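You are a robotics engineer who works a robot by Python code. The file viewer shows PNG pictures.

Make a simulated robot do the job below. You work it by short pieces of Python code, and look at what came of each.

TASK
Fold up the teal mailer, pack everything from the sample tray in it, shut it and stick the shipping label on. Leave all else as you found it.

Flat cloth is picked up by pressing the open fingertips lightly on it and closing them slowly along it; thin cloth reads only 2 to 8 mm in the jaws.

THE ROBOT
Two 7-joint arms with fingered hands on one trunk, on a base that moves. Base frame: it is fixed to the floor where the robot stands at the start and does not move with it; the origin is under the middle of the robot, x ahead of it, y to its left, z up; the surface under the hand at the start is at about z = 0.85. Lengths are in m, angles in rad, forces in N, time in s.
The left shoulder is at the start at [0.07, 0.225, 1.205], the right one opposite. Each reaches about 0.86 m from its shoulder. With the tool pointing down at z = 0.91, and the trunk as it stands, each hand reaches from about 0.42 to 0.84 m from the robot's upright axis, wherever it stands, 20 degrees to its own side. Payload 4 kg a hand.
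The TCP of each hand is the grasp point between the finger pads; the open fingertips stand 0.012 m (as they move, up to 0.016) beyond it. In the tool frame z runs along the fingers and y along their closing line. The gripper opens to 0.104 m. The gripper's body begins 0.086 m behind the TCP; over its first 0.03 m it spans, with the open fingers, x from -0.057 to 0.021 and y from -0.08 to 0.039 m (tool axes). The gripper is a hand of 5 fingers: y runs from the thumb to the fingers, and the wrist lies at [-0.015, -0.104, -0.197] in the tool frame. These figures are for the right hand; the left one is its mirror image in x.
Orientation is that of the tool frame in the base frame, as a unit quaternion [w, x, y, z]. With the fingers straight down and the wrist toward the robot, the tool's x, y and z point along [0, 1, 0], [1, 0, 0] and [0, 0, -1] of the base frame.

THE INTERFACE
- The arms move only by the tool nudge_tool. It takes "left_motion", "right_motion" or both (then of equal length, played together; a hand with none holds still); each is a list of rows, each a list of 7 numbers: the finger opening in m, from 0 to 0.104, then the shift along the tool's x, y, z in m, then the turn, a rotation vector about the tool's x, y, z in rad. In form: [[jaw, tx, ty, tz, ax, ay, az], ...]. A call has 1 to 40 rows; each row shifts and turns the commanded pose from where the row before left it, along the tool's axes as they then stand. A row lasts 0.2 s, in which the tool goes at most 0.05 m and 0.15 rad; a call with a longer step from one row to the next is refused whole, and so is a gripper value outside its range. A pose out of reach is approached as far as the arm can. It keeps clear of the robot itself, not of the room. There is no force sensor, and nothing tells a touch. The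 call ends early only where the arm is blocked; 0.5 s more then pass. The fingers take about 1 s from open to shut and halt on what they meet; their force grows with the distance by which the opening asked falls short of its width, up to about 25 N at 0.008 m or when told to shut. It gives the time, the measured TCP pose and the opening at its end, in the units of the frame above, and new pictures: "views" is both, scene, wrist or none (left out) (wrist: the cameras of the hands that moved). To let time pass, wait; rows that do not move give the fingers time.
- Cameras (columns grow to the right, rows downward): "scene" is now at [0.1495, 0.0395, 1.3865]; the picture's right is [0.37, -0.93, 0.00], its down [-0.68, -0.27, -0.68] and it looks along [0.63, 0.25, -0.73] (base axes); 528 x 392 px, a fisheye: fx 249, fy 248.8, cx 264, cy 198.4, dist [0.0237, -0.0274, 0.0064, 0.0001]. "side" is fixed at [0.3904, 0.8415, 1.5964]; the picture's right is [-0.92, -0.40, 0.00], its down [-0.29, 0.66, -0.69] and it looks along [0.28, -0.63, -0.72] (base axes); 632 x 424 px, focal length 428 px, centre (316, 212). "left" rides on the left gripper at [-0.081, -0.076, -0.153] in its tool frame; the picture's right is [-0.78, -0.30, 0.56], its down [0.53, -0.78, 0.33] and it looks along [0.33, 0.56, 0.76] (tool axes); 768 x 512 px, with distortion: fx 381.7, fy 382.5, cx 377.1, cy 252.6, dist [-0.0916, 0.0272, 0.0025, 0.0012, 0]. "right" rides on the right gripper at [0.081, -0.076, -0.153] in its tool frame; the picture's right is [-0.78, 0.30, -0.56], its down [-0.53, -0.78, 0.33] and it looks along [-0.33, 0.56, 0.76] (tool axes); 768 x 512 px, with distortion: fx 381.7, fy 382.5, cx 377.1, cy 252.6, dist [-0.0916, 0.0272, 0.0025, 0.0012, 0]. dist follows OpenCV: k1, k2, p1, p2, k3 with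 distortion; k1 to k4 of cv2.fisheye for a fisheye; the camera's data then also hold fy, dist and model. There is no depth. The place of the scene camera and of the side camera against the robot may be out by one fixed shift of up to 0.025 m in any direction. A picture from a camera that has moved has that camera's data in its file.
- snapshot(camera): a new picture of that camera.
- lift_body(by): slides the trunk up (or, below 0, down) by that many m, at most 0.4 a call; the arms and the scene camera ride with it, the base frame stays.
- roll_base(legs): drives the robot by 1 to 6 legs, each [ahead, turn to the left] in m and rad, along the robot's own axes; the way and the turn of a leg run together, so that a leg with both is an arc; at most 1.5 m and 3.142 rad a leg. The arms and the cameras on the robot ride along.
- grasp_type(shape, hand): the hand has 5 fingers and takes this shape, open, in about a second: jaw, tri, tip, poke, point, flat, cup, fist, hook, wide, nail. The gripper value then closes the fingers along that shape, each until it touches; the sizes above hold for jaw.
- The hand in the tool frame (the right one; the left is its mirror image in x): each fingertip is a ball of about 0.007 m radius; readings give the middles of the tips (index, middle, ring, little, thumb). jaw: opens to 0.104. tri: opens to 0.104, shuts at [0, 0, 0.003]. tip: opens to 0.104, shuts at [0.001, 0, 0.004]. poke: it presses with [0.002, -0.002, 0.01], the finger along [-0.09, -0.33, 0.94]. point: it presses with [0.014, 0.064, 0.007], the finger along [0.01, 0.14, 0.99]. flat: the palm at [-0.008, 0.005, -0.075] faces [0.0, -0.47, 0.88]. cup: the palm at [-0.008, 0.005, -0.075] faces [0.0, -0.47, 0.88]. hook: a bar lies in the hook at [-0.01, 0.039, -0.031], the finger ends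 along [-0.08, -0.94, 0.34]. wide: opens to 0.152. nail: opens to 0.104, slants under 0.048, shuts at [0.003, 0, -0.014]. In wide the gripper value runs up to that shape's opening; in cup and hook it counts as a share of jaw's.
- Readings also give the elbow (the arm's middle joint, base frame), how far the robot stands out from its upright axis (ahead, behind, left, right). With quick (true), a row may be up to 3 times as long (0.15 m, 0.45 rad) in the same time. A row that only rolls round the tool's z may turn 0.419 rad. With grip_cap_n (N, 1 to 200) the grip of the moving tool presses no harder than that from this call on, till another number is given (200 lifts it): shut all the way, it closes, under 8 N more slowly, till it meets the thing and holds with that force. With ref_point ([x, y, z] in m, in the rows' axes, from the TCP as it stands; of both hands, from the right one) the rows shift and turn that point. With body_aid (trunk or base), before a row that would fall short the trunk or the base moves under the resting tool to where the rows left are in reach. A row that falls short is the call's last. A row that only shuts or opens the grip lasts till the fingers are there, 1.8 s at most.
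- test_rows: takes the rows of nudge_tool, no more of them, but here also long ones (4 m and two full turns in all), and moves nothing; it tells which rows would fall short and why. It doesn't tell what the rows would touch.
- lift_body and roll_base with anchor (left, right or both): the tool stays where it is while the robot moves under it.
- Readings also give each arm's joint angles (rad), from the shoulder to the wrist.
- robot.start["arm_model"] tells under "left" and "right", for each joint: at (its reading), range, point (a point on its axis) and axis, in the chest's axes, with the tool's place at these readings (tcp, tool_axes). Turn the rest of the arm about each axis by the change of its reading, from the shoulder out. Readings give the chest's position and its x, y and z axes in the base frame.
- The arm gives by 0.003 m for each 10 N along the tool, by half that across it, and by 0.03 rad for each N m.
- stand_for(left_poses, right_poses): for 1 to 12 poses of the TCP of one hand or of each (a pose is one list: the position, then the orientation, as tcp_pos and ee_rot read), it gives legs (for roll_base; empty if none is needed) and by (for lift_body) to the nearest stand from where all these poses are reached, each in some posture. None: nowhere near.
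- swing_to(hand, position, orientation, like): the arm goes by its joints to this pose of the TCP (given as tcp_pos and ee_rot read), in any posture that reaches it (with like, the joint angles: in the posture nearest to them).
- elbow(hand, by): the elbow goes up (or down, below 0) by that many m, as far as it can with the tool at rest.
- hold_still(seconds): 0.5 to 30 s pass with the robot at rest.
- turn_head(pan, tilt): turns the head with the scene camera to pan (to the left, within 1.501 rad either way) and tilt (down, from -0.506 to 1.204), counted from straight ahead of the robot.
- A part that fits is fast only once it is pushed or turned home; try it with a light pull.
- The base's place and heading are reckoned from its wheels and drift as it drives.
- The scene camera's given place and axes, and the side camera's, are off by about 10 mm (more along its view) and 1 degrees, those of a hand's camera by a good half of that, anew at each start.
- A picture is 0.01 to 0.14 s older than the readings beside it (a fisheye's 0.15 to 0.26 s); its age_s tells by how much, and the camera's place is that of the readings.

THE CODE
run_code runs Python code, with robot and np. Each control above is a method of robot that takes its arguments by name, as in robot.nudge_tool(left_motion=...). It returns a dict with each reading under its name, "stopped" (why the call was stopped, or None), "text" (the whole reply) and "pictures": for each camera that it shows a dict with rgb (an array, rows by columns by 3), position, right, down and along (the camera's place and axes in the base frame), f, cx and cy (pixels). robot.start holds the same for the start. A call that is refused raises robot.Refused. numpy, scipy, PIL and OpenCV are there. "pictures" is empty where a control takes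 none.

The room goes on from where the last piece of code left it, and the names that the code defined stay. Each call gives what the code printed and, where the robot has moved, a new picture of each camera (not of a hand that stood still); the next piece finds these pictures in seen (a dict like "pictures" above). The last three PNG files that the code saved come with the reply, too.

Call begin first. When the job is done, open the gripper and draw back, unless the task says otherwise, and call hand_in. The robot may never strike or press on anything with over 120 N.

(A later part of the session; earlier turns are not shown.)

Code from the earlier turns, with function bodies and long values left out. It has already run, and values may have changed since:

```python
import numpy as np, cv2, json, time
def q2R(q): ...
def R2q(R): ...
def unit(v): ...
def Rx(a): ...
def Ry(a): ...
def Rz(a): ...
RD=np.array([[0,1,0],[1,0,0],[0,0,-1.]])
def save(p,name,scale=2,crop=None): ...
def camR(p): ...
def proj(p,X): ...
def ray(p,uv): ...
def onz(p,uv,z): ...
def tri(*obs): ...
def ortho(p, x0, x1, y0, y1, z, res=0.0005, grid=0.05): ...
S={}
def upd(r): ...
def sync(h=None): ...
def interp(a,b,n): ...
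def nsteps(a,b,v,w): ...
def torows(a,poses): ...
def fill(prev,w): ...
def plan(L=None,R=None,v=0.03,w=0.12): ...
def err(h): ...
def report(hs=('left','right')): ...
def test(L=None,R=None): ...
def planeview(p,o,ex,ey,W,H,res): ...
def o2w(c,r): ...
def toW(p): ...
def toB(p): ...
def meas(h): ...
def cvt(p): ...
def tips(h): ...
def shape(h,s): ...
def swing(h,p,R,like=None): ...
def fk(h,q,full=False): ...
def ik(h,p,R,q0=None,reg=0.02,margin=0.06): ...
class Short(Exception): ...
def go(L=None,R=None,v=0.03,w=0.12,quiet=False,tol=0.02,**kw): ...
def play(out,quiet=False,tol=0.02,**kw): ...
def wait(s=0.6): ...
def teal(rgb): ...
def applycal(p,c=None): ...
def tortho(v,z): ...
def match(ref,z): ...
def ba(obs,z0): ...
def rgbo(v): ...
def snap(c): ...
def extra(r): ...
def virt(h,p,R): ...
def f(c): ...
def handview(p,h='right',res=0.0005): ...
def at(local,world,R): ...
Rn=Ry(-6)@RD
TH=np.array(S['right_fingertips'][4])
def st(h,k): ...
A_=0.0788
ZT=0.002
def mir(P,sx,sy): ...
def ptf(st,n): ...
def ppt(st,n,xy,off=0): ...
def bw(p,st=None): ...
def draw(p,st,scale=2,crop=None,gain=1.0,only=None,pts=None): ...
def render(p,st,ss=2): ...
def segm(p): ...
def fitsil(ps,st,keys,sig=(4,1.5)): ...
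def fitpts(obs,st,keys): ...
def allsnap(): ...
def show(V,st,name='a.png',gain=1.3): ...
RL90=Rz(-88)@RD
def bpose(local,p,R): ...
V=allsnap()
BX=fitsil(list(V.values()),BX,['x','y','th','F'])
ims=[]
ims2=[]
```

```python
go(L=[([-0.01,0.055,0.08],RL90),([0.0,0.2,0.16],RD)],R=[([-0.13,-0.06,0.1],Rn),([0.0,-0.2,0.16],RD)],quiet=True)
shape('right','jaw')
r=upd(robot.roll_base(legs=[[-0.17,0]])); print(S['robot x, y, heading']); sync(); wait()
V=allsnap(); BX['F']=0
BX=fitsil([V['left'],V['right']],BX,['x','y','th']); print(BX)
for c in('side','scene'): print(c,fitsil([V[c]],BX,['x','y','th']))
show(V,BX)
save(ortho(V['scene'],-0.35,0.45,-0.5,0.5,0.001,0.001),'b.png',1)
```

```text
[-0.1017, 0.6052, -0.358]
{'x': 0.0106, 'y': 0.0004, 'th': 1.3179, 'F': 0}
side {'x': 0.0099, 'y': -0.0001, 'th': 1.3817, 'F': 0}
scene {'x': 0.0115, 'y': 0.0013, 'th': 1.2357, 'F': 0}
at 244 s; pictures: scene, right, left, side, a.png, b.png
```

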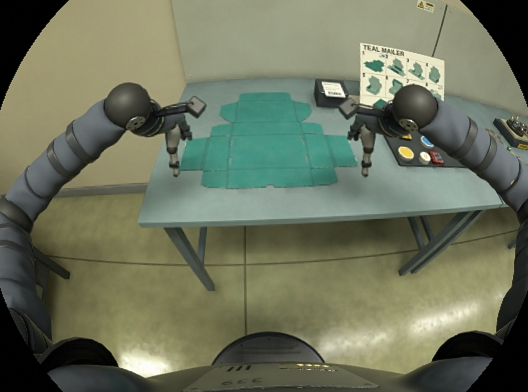

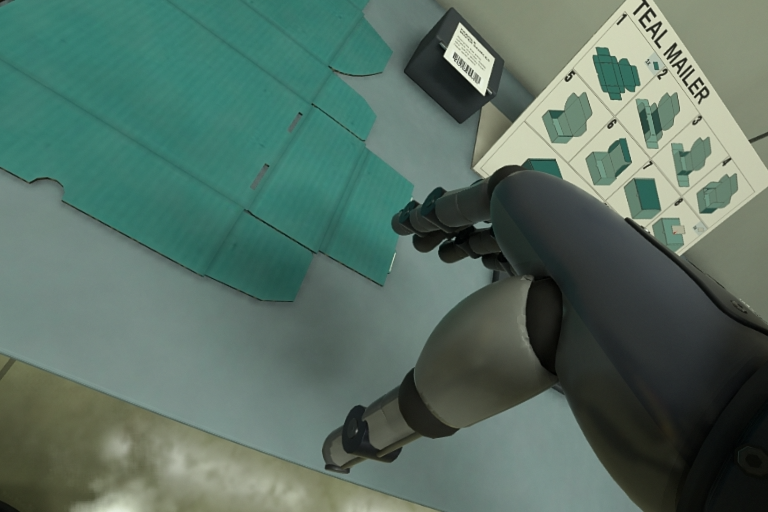

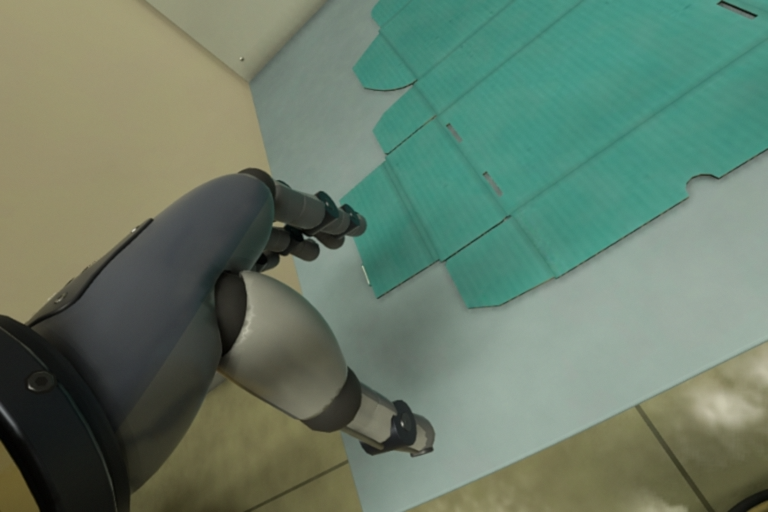

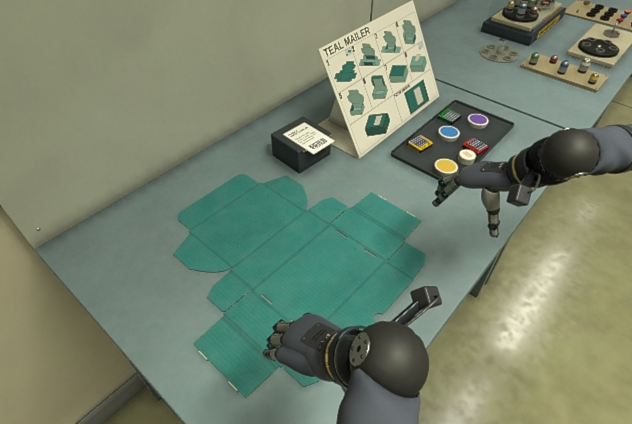

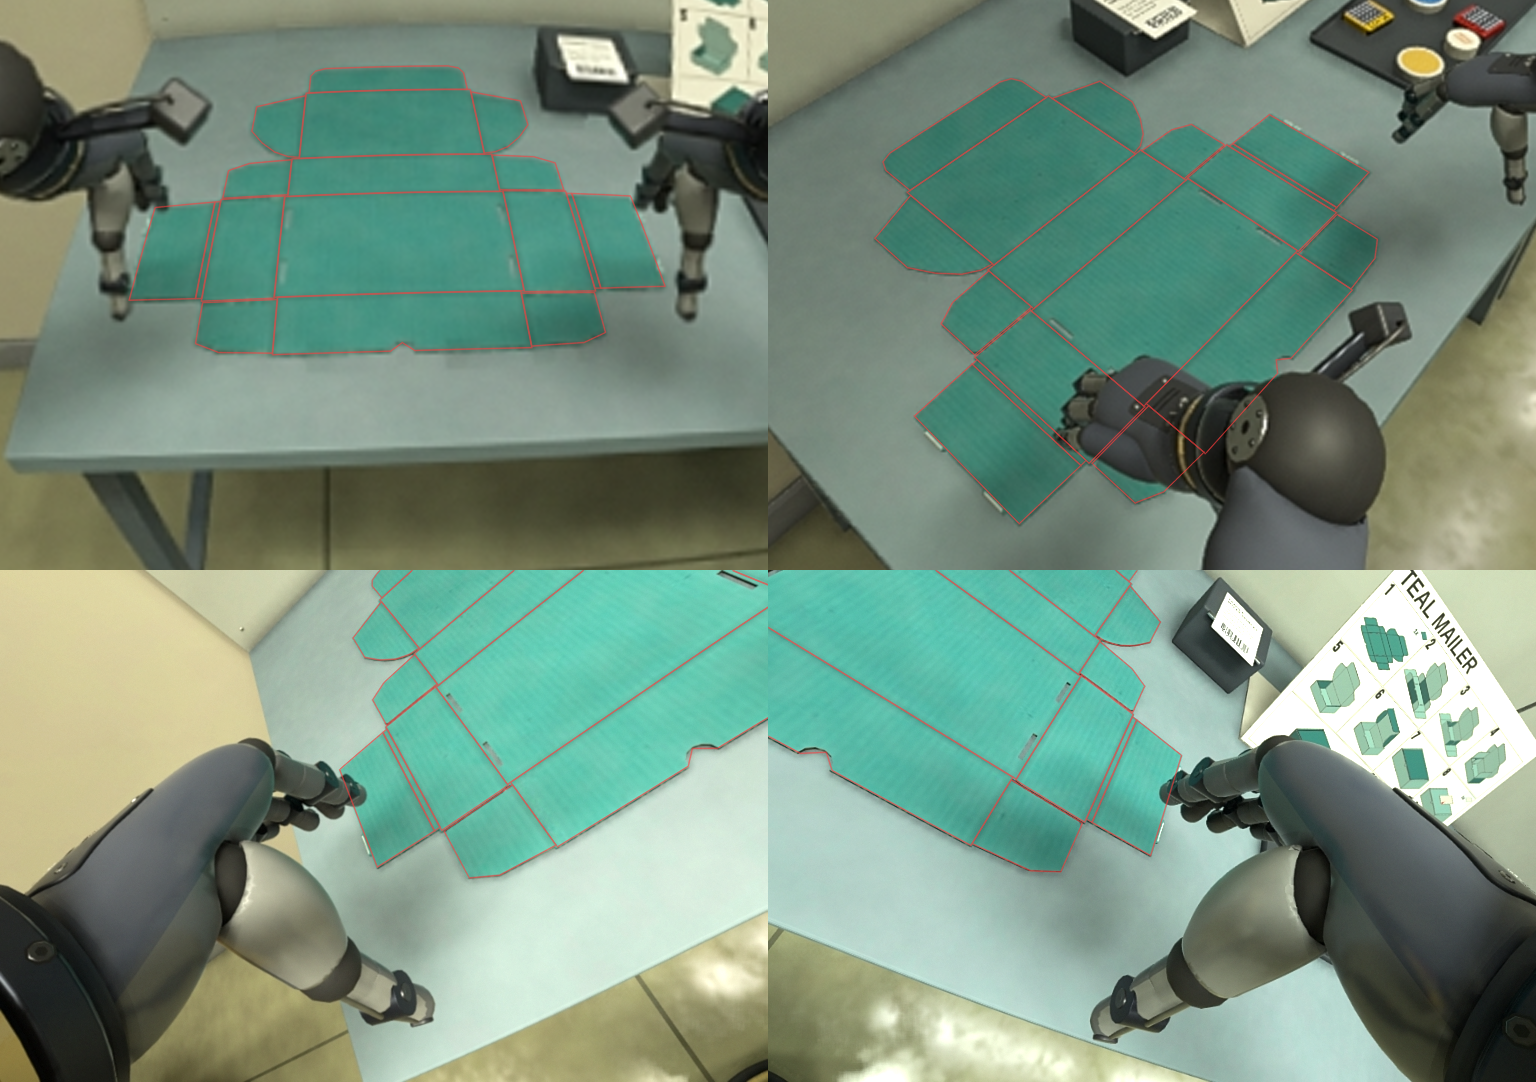

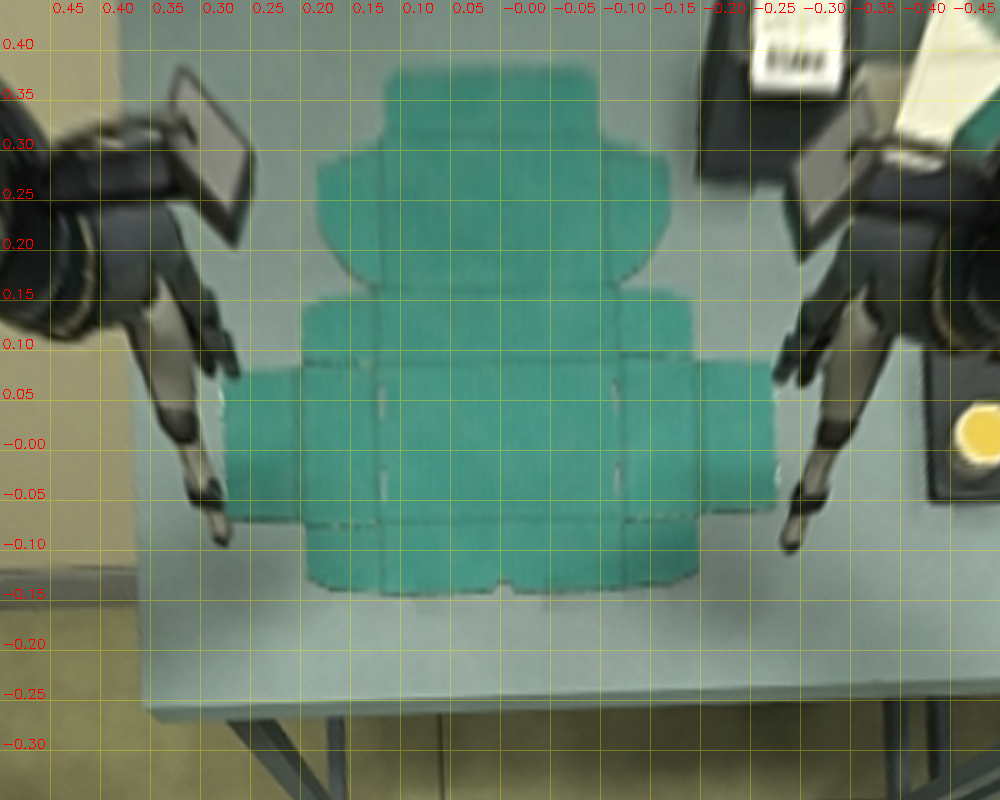

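```python
go(L=[([0.03,0.16,0.08],RD,0.06),([0.03,0.16,0.03],RD)],R=[([0.03,-0.16,0.08],RD,0.06),([0.03,-0.16,0.03],RD)],quiet=True)
go(L=[([0.03,0.16,0.0115],RD)],R=[([0.03,-0.16,0.0115],RD)],v=0.004); wait(); report()
go(L=[([-0.02,0.16,0.0115],RD)],R=[([-0.02,-0.16,0.0115],RD)],v=0.008); wait()
V=allsnap(); BX=fitsil([V['side'],V['scene']],dict(BX,x=-0.035),['x','y','th'],sig=(8,3,1.5)); print(BX)
```

```text
left pos [0.0295 0.1598 0.0135] err mm [-0.5 -0.2  2. ] deg [-0.1 -0.3  0. ] open 0.0606
right pos [ 0.03   -0.1604  0.0145] err mm [ 0.  -0.4  3. ] deg [-0.  -0.3 -0.3] open 0.0594
left pos [0.0296 0.1597 0.013 ] err mm [-0.4 -0.3  1.5] deg [-0.1 -0.6  0. ] open 0.0596
right pos [ 0.0301 -0.1604  0.0145] err mm [ 0.1 -0.4  3. ] deg [-0.  -0.3 -0.3] open 0.0595
left pos [-0.0211  0.1589  0.0154] err mm [-1.1 -1.1  3.9] deg [-0.1 -0.3  0. ] open 0.061
right pos [-0.0204 -0.1604  0.0146] err mm [-0.4 -0.4  3.1] deg [-0.  -0.4 -0.2] open 0.0597
{'x': 0.0104, 'y': -0.0, 'th': 1.3556, 'F': 0}
at 253 s; pictures: scene, right, left, side
```

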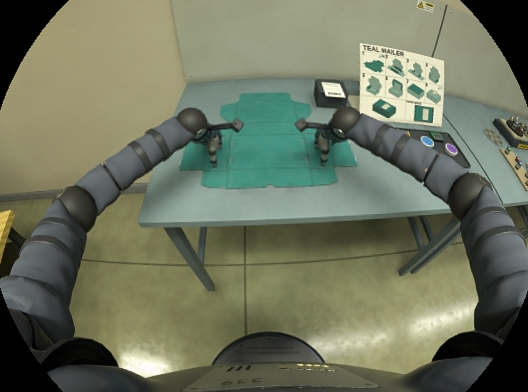

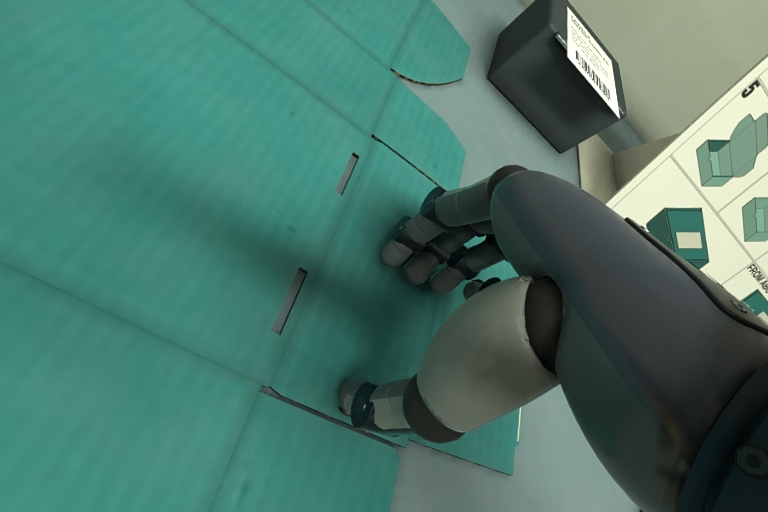

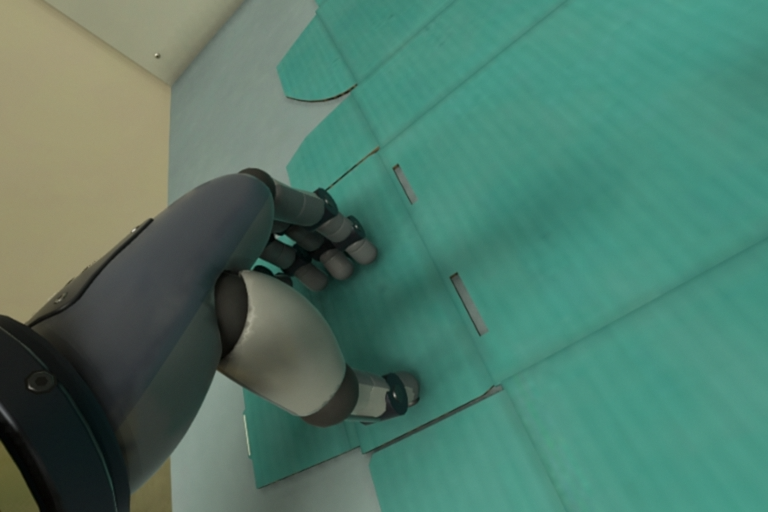

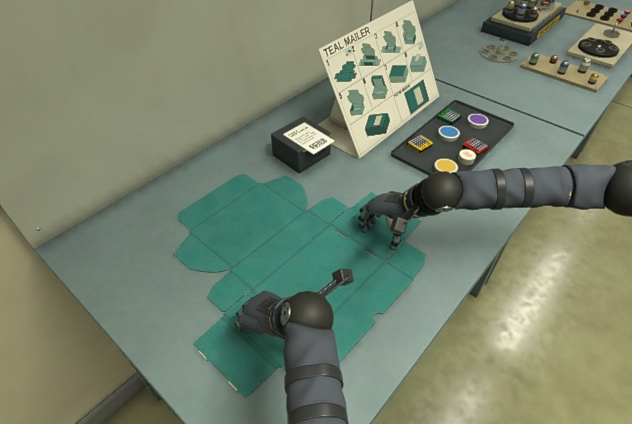

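```python
go(L=[([-0.06,0.15,0.06],RD)],R=[([-0.06,-0.15,0.06],RD)],quiet=True)
shape('left','flat'); shape('right','flat'); wait()
MF={h:np.array(S[h+'_fingertips'][1]) for h in('left','right')}; print(MF)
Rf=Ry(12)@RD
def two(x,z,y=0.15,v=0.004):
    go(L=[(at(MF['left'],[x,y,z],Rf),Rf)],R=[(at(MF['right'],[x,-y,z],Rf),Rf)],v=v,quiet=True); wait(0.5)
two(0.05,0.03,v=0.02); two(0.05,0.006); print(st('left',1),st('right',1),sep='\n')
two(0.01,0.006,v=0.008); print(st('left',1),st('right',1),sep='\n')
V=allsnap(); BX=fitsil([V['side'],V['scene']],dict(BX,x=-0.02),['x','y','th'],sig=(8,3,1.5)); print(BX)
```

```text
{'left': array([ 0.0108,  0.1057, -0.0203]), 'right': array([-0.0107,  0.107 , -0.0196])}
left err [-0.2  0.2  2.2] loc [ 10.1 107.4 -21.1] tip [ 51.6 149.5   9.8]
right err [-0.4 -1.4 -0.3] loc [-11.1 106.7 -20.5] tip [  49.6 -151.4    7.2]
left err [-0.5 -1.8  1.8] loc [ 10.3 105.2 -20.1] tip [  9.  148.    9.3]
right err [ 1.1 -0.9  0.8] loc [-11.3 104.9 -18.5] tip [   8.9 -151.3    7.8]
{'x': 0.0105, 'y': 0.0001, 'th': 1.3298, 'F': 0}
at 262 s; pictures: scene, right, left, side
```

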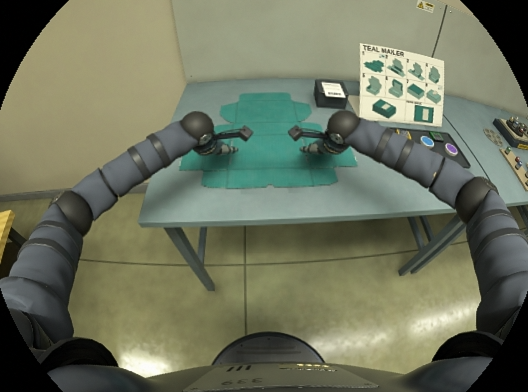

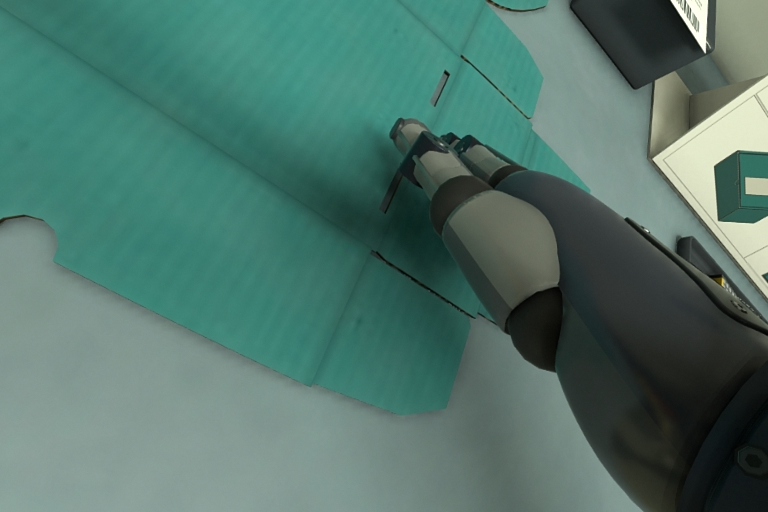

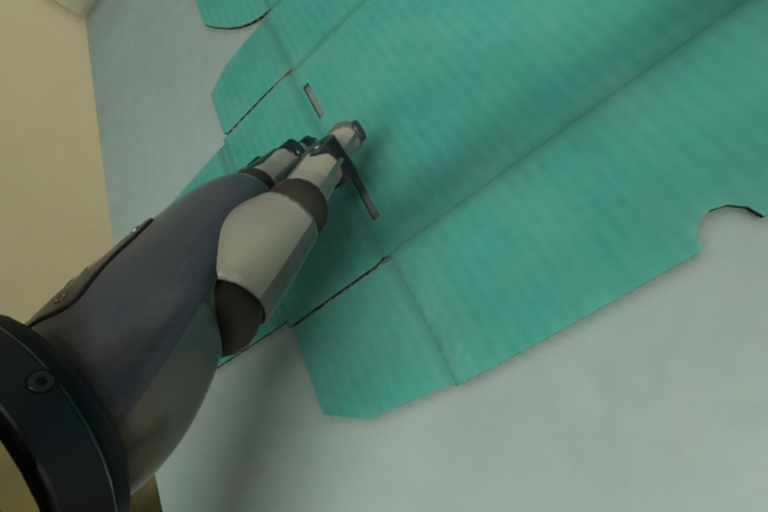

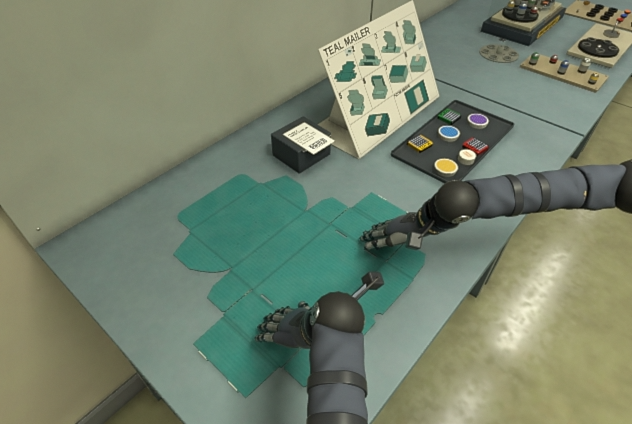

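```python
two(0.01,0.07,v=0.02)
shape('left','nail'); shape('right','nail')
go(L=[([0.06,0.235,0.06],RD,0.046)],R=[([0.06,-0.235,0.06],RD,0.046)],quiet=True); wait(0.8)
IX={h:np.array(S[h+'_fingertips'][0]) for h in('left','right')}; print(IX)
Rf=Ry(9)@RD
def two(x,z,y=0.235,v=0.004):
    go(L=[bpose(IX['left'],[x,y,z],Rf)],R=[bpose(IX['right'],[x,-y,z],Rf)],v=v,quiet=True); wait(0.5)
two(0.092,0.02,v=0.02); two(0.092,0.0075); print(st('left',0),st('right',0),sep='\n')
two(0.05,0.0075,v=0.006); print(st('left',0),st('right',0),sep='\n')
V=allsnap(); B2=fitsil([V['side'],V['scene']],dict(BX,x=-0.01),['x','y','th'],sig=(8,3,1.5)); print(B2)
```

```text
{'left': array([-0.0018,  0.0303, -0.0136]), 'right': array([ 0.0014,  0.0299, -0.0144])}
NOTE: ['left hand out of reach, approached as far as the arm can: row 3 (row 3: the arm is stretched; short by 0.005 m and 0.017 rad)', 'right hand out of reach, approached as far as the arm can: row 3 (row 3: the arm is stretched; short by 0.017 m and 0.052 rad)']
left pos [0.063  0.2371 0.0157] err mm [-2.  -1.2  4.4] deg [-0.1 -1.2 -0.4] open 0.0462
right pos [ 0.0685 -0.2362  0.0294] err mm [-7.6 -1.3 18.9] deg [ 0.2 -3.6 -0.5] open 0.0451
Traceback (most recent call last):
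  File "code27", line 9, in <module>
    two(0.092,0.02,v=0.02); two(0.092,0.0075); print(st('left',0),st('right',0),sep='\n')
    ~~~^^^^^^^^^^^^^^^^^^^
  File "code27", line 8, in two
    go(L=[bpose(IX['left'],[x,y,z],Rf)],R=[bpose(IX['right'],[x,-y,z],Rf)],v=v,quiet=True); wait(0.5)
    ~~^^^^^^^^^^^^^^^^^^^^^^^^^^^^^^^^^^^^^^^^^^^^^^^^^^^^^^^^^^^^^^^^^^^^^^^^^^^^^^^^^^^^
Short: None
at 270 s; pictures: scene, right, left, side
```

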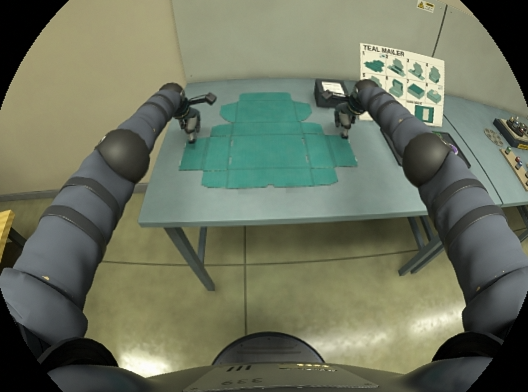

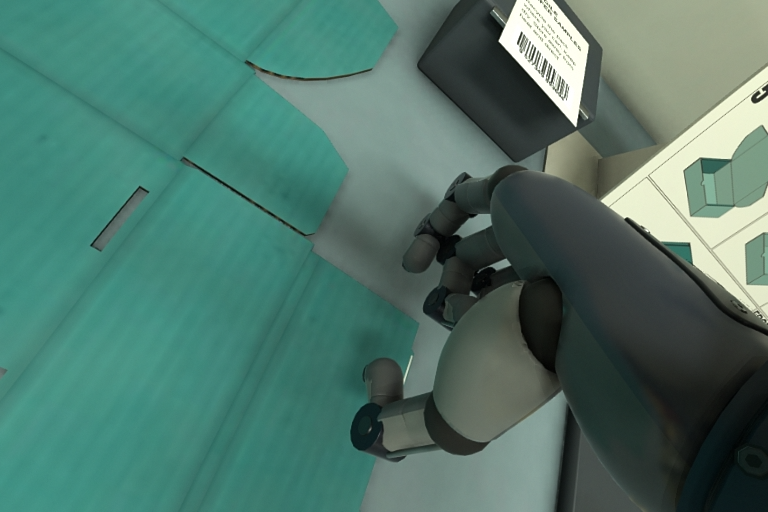

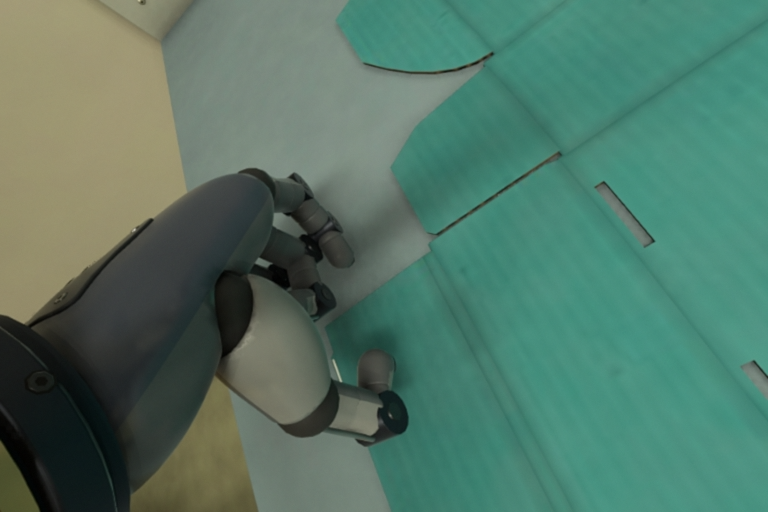

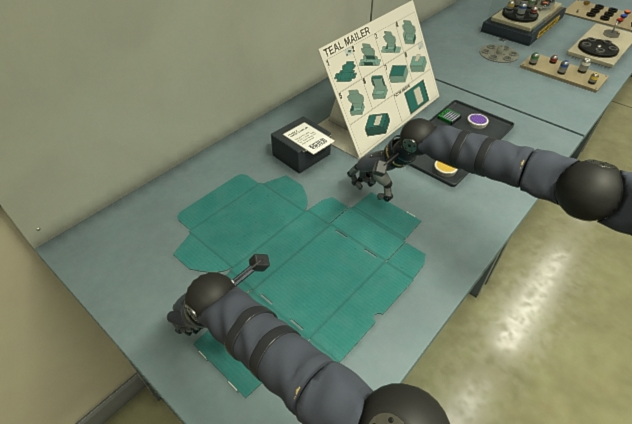

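```python
go(L=[([0.02,0.235,0.06],Rf)],R=[([0.02,-0.235,0.06],Rf)],quiet=True)
r=upd(robot.roll_base(legs=[[0.04,0]])); print(S['robot x, y, heading']); wait(); sync()
two(0.092,0.02,v=0.02); two(0.092,0.0075); print(st('left',0),st('right',0),sep='\n')
two(0.05,0.0075,v=0.006); print(st('left',0),st('right',0),sep='\n')
V=allsnap(); B2=fitsil([V['side'],V['scene']],dict(BX,x=-0.01),['x','y','th'],sig=(8,3,1.5)); print(B2)
```

```text
[-0.0721, 0.5909, -0.356]
left err [0.1 0.5 0.8] loc [ -1.8  30.3 -13.6] tip [ 97.  237.6   8.5]
right err [-1.3 -0.5 -0.1] loc [  1.4  29.9 -14.4] tip [ 106.6 -233.1    7.4]
left err [-1.2  0.7  1.9] loc [ -1.8  30.3 -13.6] tip [ 53.8 236.8   9.6]
right err [-1.7  0.3  0.1] loc [  1.4  29.9 -14.4] tip [  64.2 -233.3    7.6]
{'x': -0.0187, 'y': -0.0008, 'th': 1.3977, 'F': 0}
at 279 s; pictures: scene, right, left, side
```

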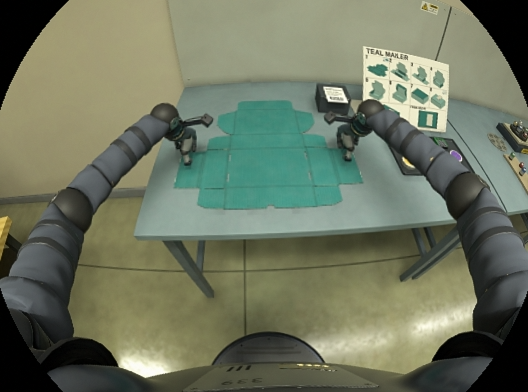

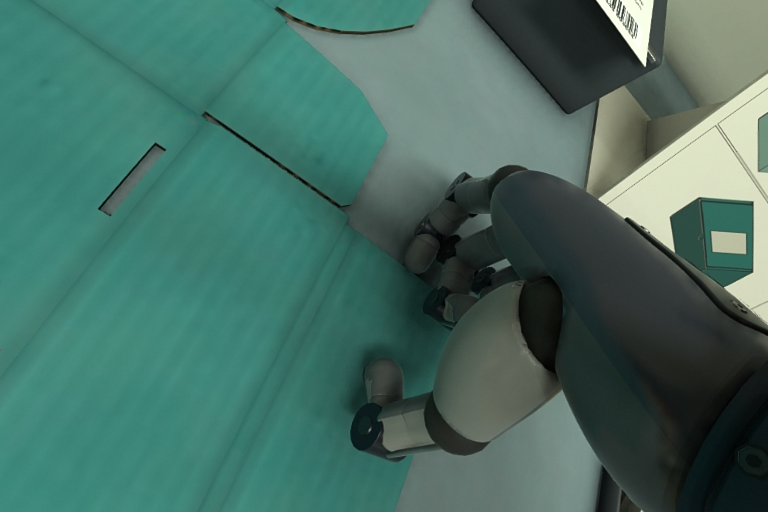

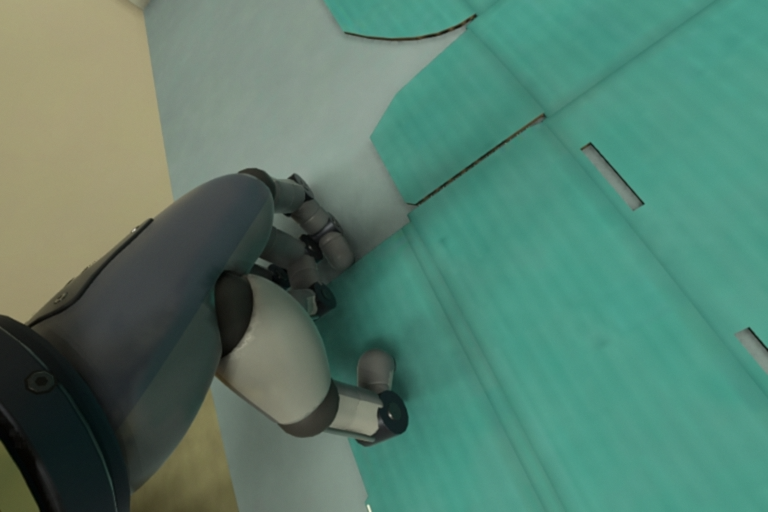

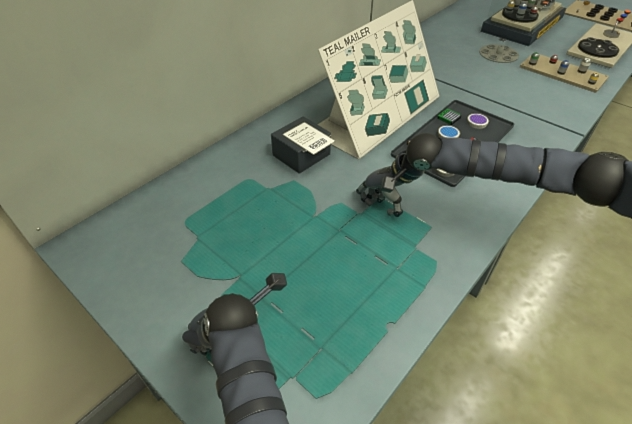

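```python
two(0.05-0.18,0.0075,v=0.008); print(st('left',0),st('right',0),sep='\n')
two(0.05-0.175,0.02); two(0.05-0.175,0.1,v=0.02)
r=upd(robot.roll_base(legs=[[-0.09,0]])); print(S['robot x, y, heading']); wait(); sync()
V=allsnap(); BX=fitsil(list(V.values()),dict(BX,x=-0.198),['x','y','th'],sig=(8,3,1.5)); BX=fitsil(list(V.values()),BX,['x','y','th','F']); print(BX); show(V,BX)
```

```text
left err [2.1 1.  2.6] loc [ -1.8  30.3 -13.6] tip [-122.9  232.9   10.4]
right err [-0.2 -0.2  1.7] loc [  1.4  29.9 -14.4] tip [-114.2 -238.     9.2]
[-0.1526, 0.6257, -0.36]
{'x': -0.1487, 'y': 0.01, 'th': -10.7137, 'F': -2.7687}
at 290 s; pictures: scene, right, left, side, a.png
```

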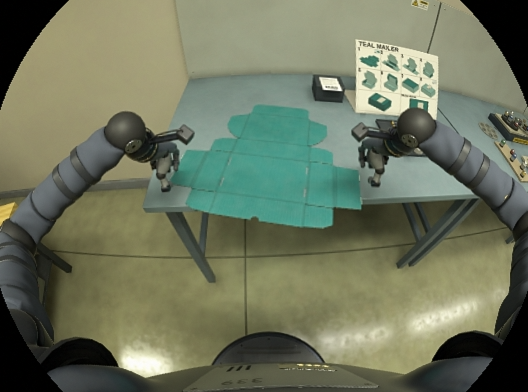

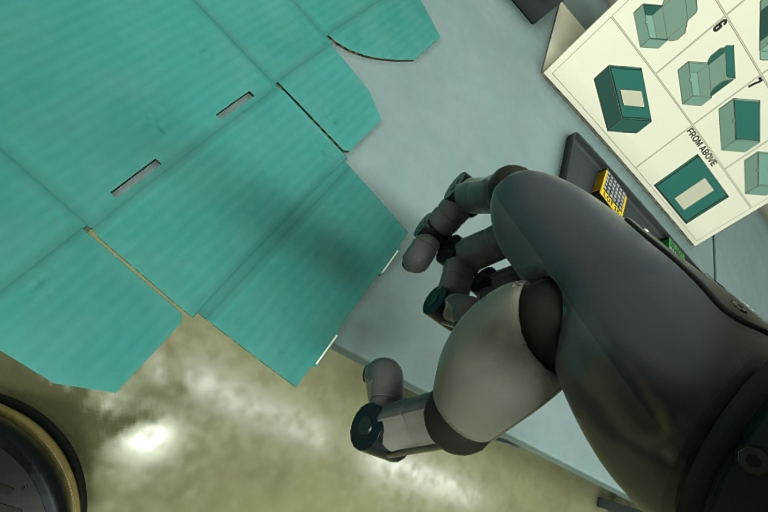

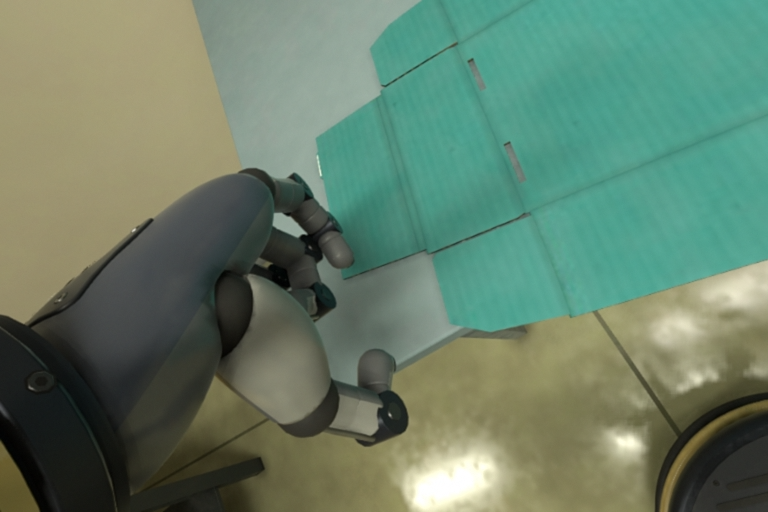

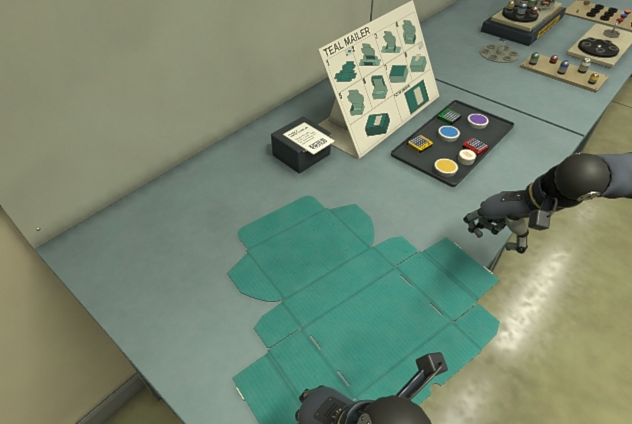

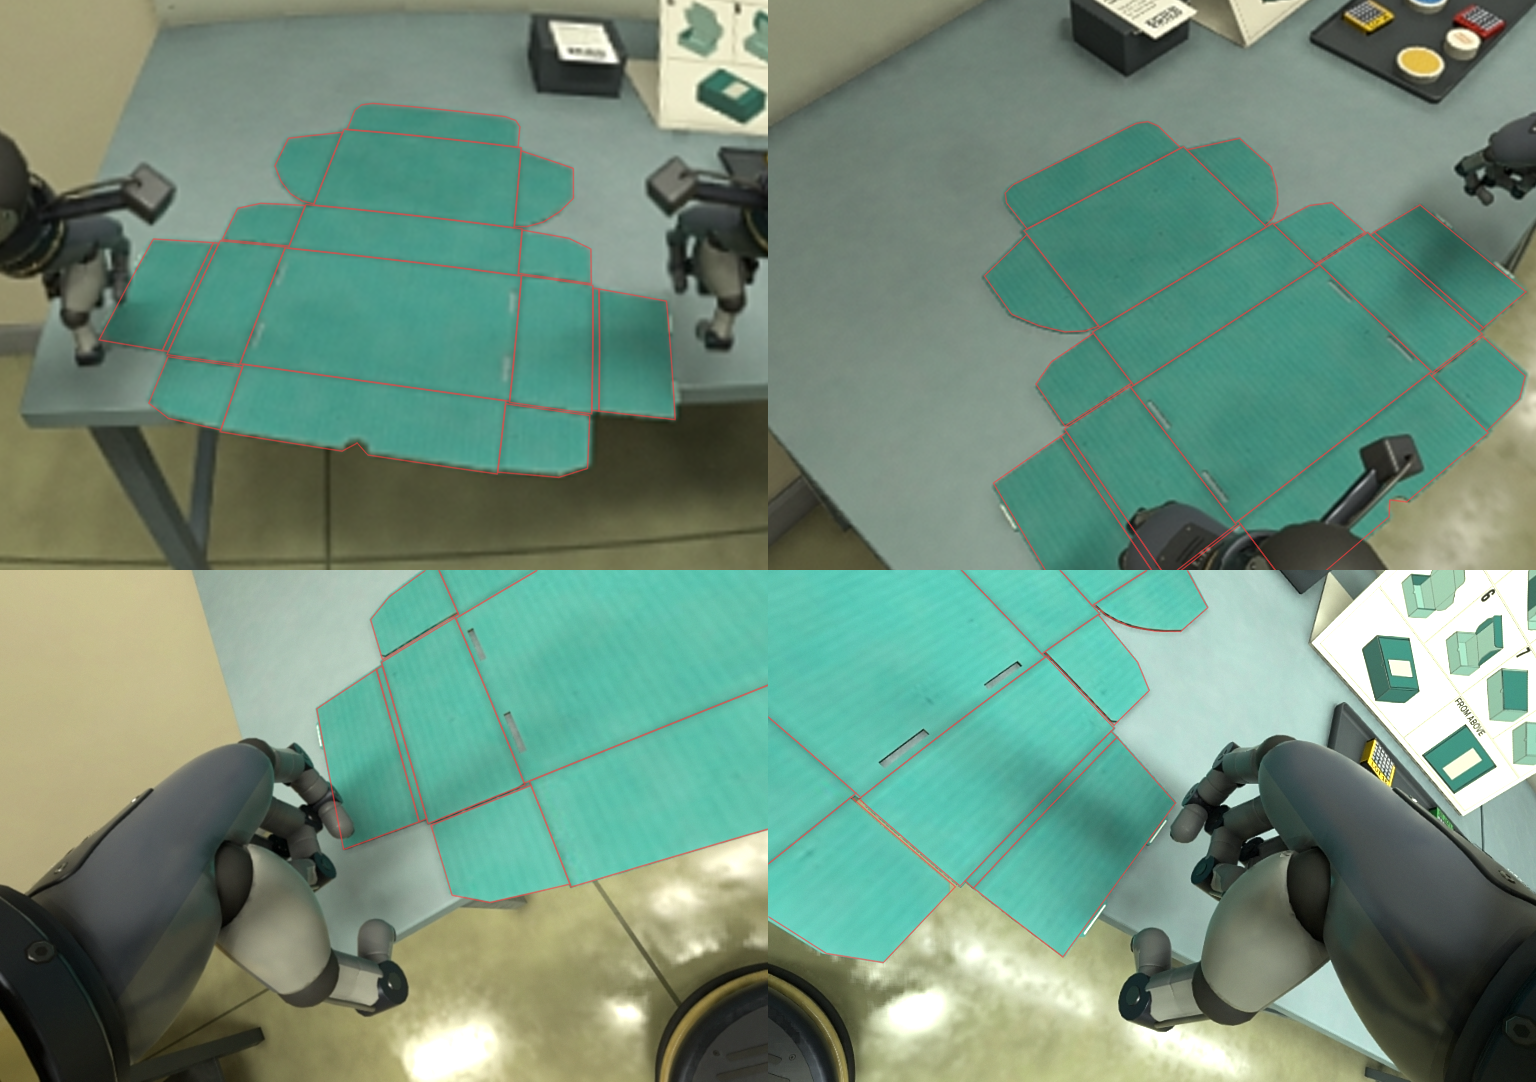

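```python
BX['F']=0
go(L=[bpose(IX['left'],[0.09,0.235,0.05],Rf)],R=[bpose(IX['right'],[0.09,-0.235,0.05],Rf)],quiet=True)
go(L=[bpose(IX['left'],[0.09,0.235,0.0055],Rf)],R=[bpose(IX['right'],[0.09,-0.235,0.007],Rf)],quiet=True,v=0.005); wait(); print(st('left',0),st('right',0),sep='\n')
B0=dict(BX)
for t in(0,0.5,1):
    BX=dict(B0,x=B0['x']+t*(-0.197-B0['x']),y=B0['y']*(1-t),th=B0['th']+t*(1.8-B0['th']))
    go(L=[bpose(IX['left'],[0.0805,0.235,0.0055],Rf)],R=[bpose(IX['right'],[0.0805,-0.235,0.007],Rf)],quiet=True,v=0.005); wait(); print(st('left',0),st('right',0),sep='\n')
    V=allsnap(); B2=fitsil(list(V.values()),BX,['x','y','th'],sig=(6,2)); print(BX,B2)
    if abs(B2['th']-BX['th'])>2.5: break
BX=B2
```

```text
left err [-0.8  0.4  2.3] loc [ -1.8  30.3 -13.6] tip [-17.4 224.5   7.9]
right err [-0.9  0.   0.3] loc [  0.7  30.  -14. ] tip [-105.  -238.2    7. ]
left err [-0.5  1.   1.1] loc [ -1.5  28.7 -14. ] tip [-27.9 227.6   7.2]
right err [ 0.7 -1.  -0.1] loc [  1.2  30.2 -14. ] tip [-112.4 -237.2    6.6]
{'x': -0.1487, 'y': 0.01, 'th': -10.7137, 'F': 0} {'x': -0.1472, 'y': 0.0102, 'th': -10.5236, 'F': 0}
left err [-0.2  0.8  1.5] loc [ -1.4  29.7 -14. ] tip [-75.  234.2   7.5]
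right err [-1.8  0.8  0.5] loc [  1.2  30.2 -14. ] tip [-112.5 -235.1    7.3]
{'x': -0.17285, 'y': 0.005, 'th': -4.456849999999999, 'F': 0} {'x': -0.1715, 'y': 0.0058, 'th': -4.7973, 'F': 0}
left err [ 0.9 -0.5  1.7] loc [ -1.4  29.7 -14. ] tip [-123.6  237.3    7.8]
right err [-1.7 -0.1  0.8] loc [  1.2  30.5 -13.9] tip [-110.4 -232.8    7.4]
{'x': -0.197, 'y': 0.0, 'th': 1.8000000000000007, 'F': 0} {'x': -0.1943, 'y': -0.0017, 'th': 1.9091, 'F': 0}
at 304 s; pictures: scene, right, left, side
```

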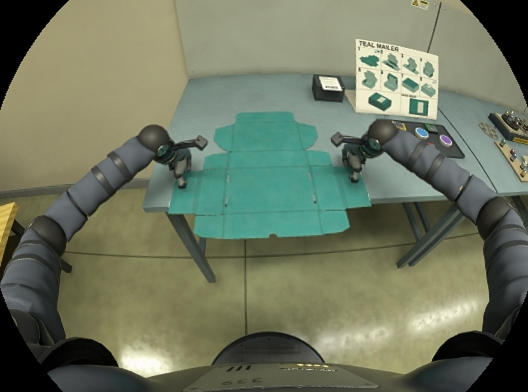

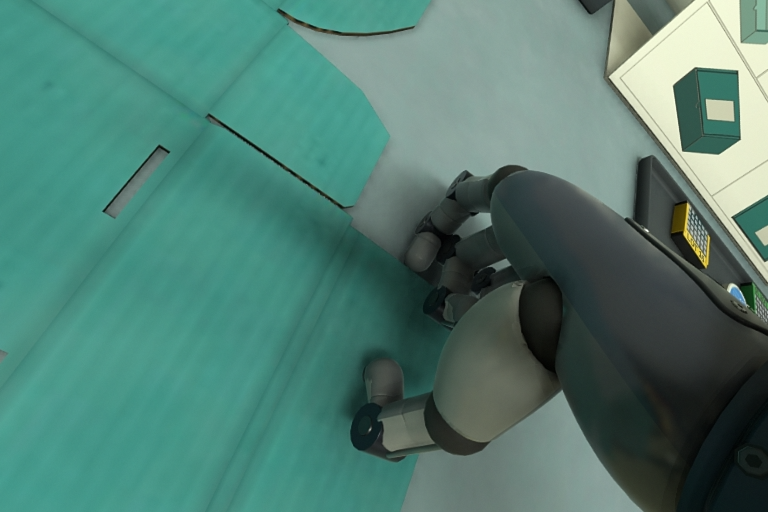

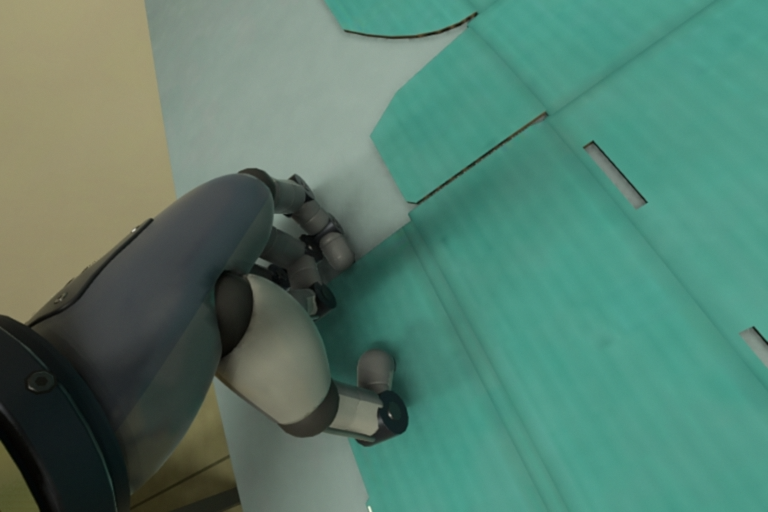

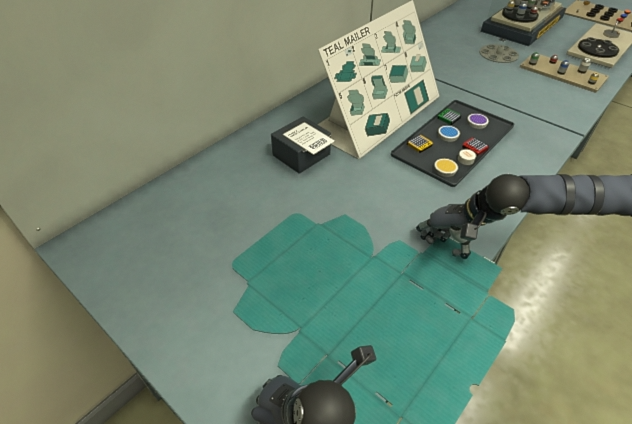

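```python
go(L=[bpose(IX['left'],[0.088,0.235,0.012],Rf),bpose(IX['left'],[0.088,0.235,0.08],Rf)],R=[bpose(IX['right'],[0.088,-0.235,0.012],Rf),bpose(IX['right'],[0.088,-0.235,0.08],Rf)],quiet=True,v=0.015)
shape('left','jaw')
O=[0,0,0]
RL90=Rz(-90)@RD
go(L=[bpose(O,[-0.005,0.055,0.05],RL90)],R=[bpose(TH,[-0.18,-0.06,0.06],Ry(-25)@RD)],quiet=True)
go(L=[bpose(O,[-0.005,0.055,0.0095],RL90)],v=0.005)
def fpose(th,y=-0.06,rho=0.062,off=0.009,tilt=None):
    t=np.radians(th); tilt=np.interp(th,[0,60,120],[-25,-10,5]) if tilt is None else tilt
    return bpose(TH,[-A_-rho*np.cos(t)-off*np.sin(t),y,ZT+rho*np.sin(t)-off*np.cos(t)],Ry(tilt)@RD)
go(R=[bpose(TH,[-0.172,-0.06,-0.011],Ry(-25)@RD)],v=0.01); go(R=[bpose(TH,[-0.141,-0.06,-0.011],Ry(-25)@RD)],v=0.008)
go(R=[fpose(t) for t in range(0,61,10)],v=0.006); wait()
V=allsnap(); B2=fitsil(list(V.values()),dict(BX,F=60),['x','y','th','F']); print(B2); show(V,B2)
```

```text
left pos [-0.2     0.0537  0.014 ] err mm [1.2 0.6 4.5] deg [-0.9 -0.2  0.1] open 0.1034
right pos [-0.3299 -0.0678 -0.0117] err mm [-0.1 -0.1 -0.7] deg [ 0.   0.  -0.1] open 0.045
right pos [-0.2981 -0.0662 -0.0115] err mm [ 0.7  0.4 -0.5] deg [ 0.   0.  -0.1] open 0.045
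right pos [-0.2769 -0.067   0.0399] err mm [-0.4 -1.1 -2.3] deg [ 0.1 -0.3  0.3] open 0.0447
{'x': -0.1956, 'y': -0.0036, 'th': 3.0587, 'F': 55.2782}
at 319 s; pictures: scene, right, left, side, a.png
```

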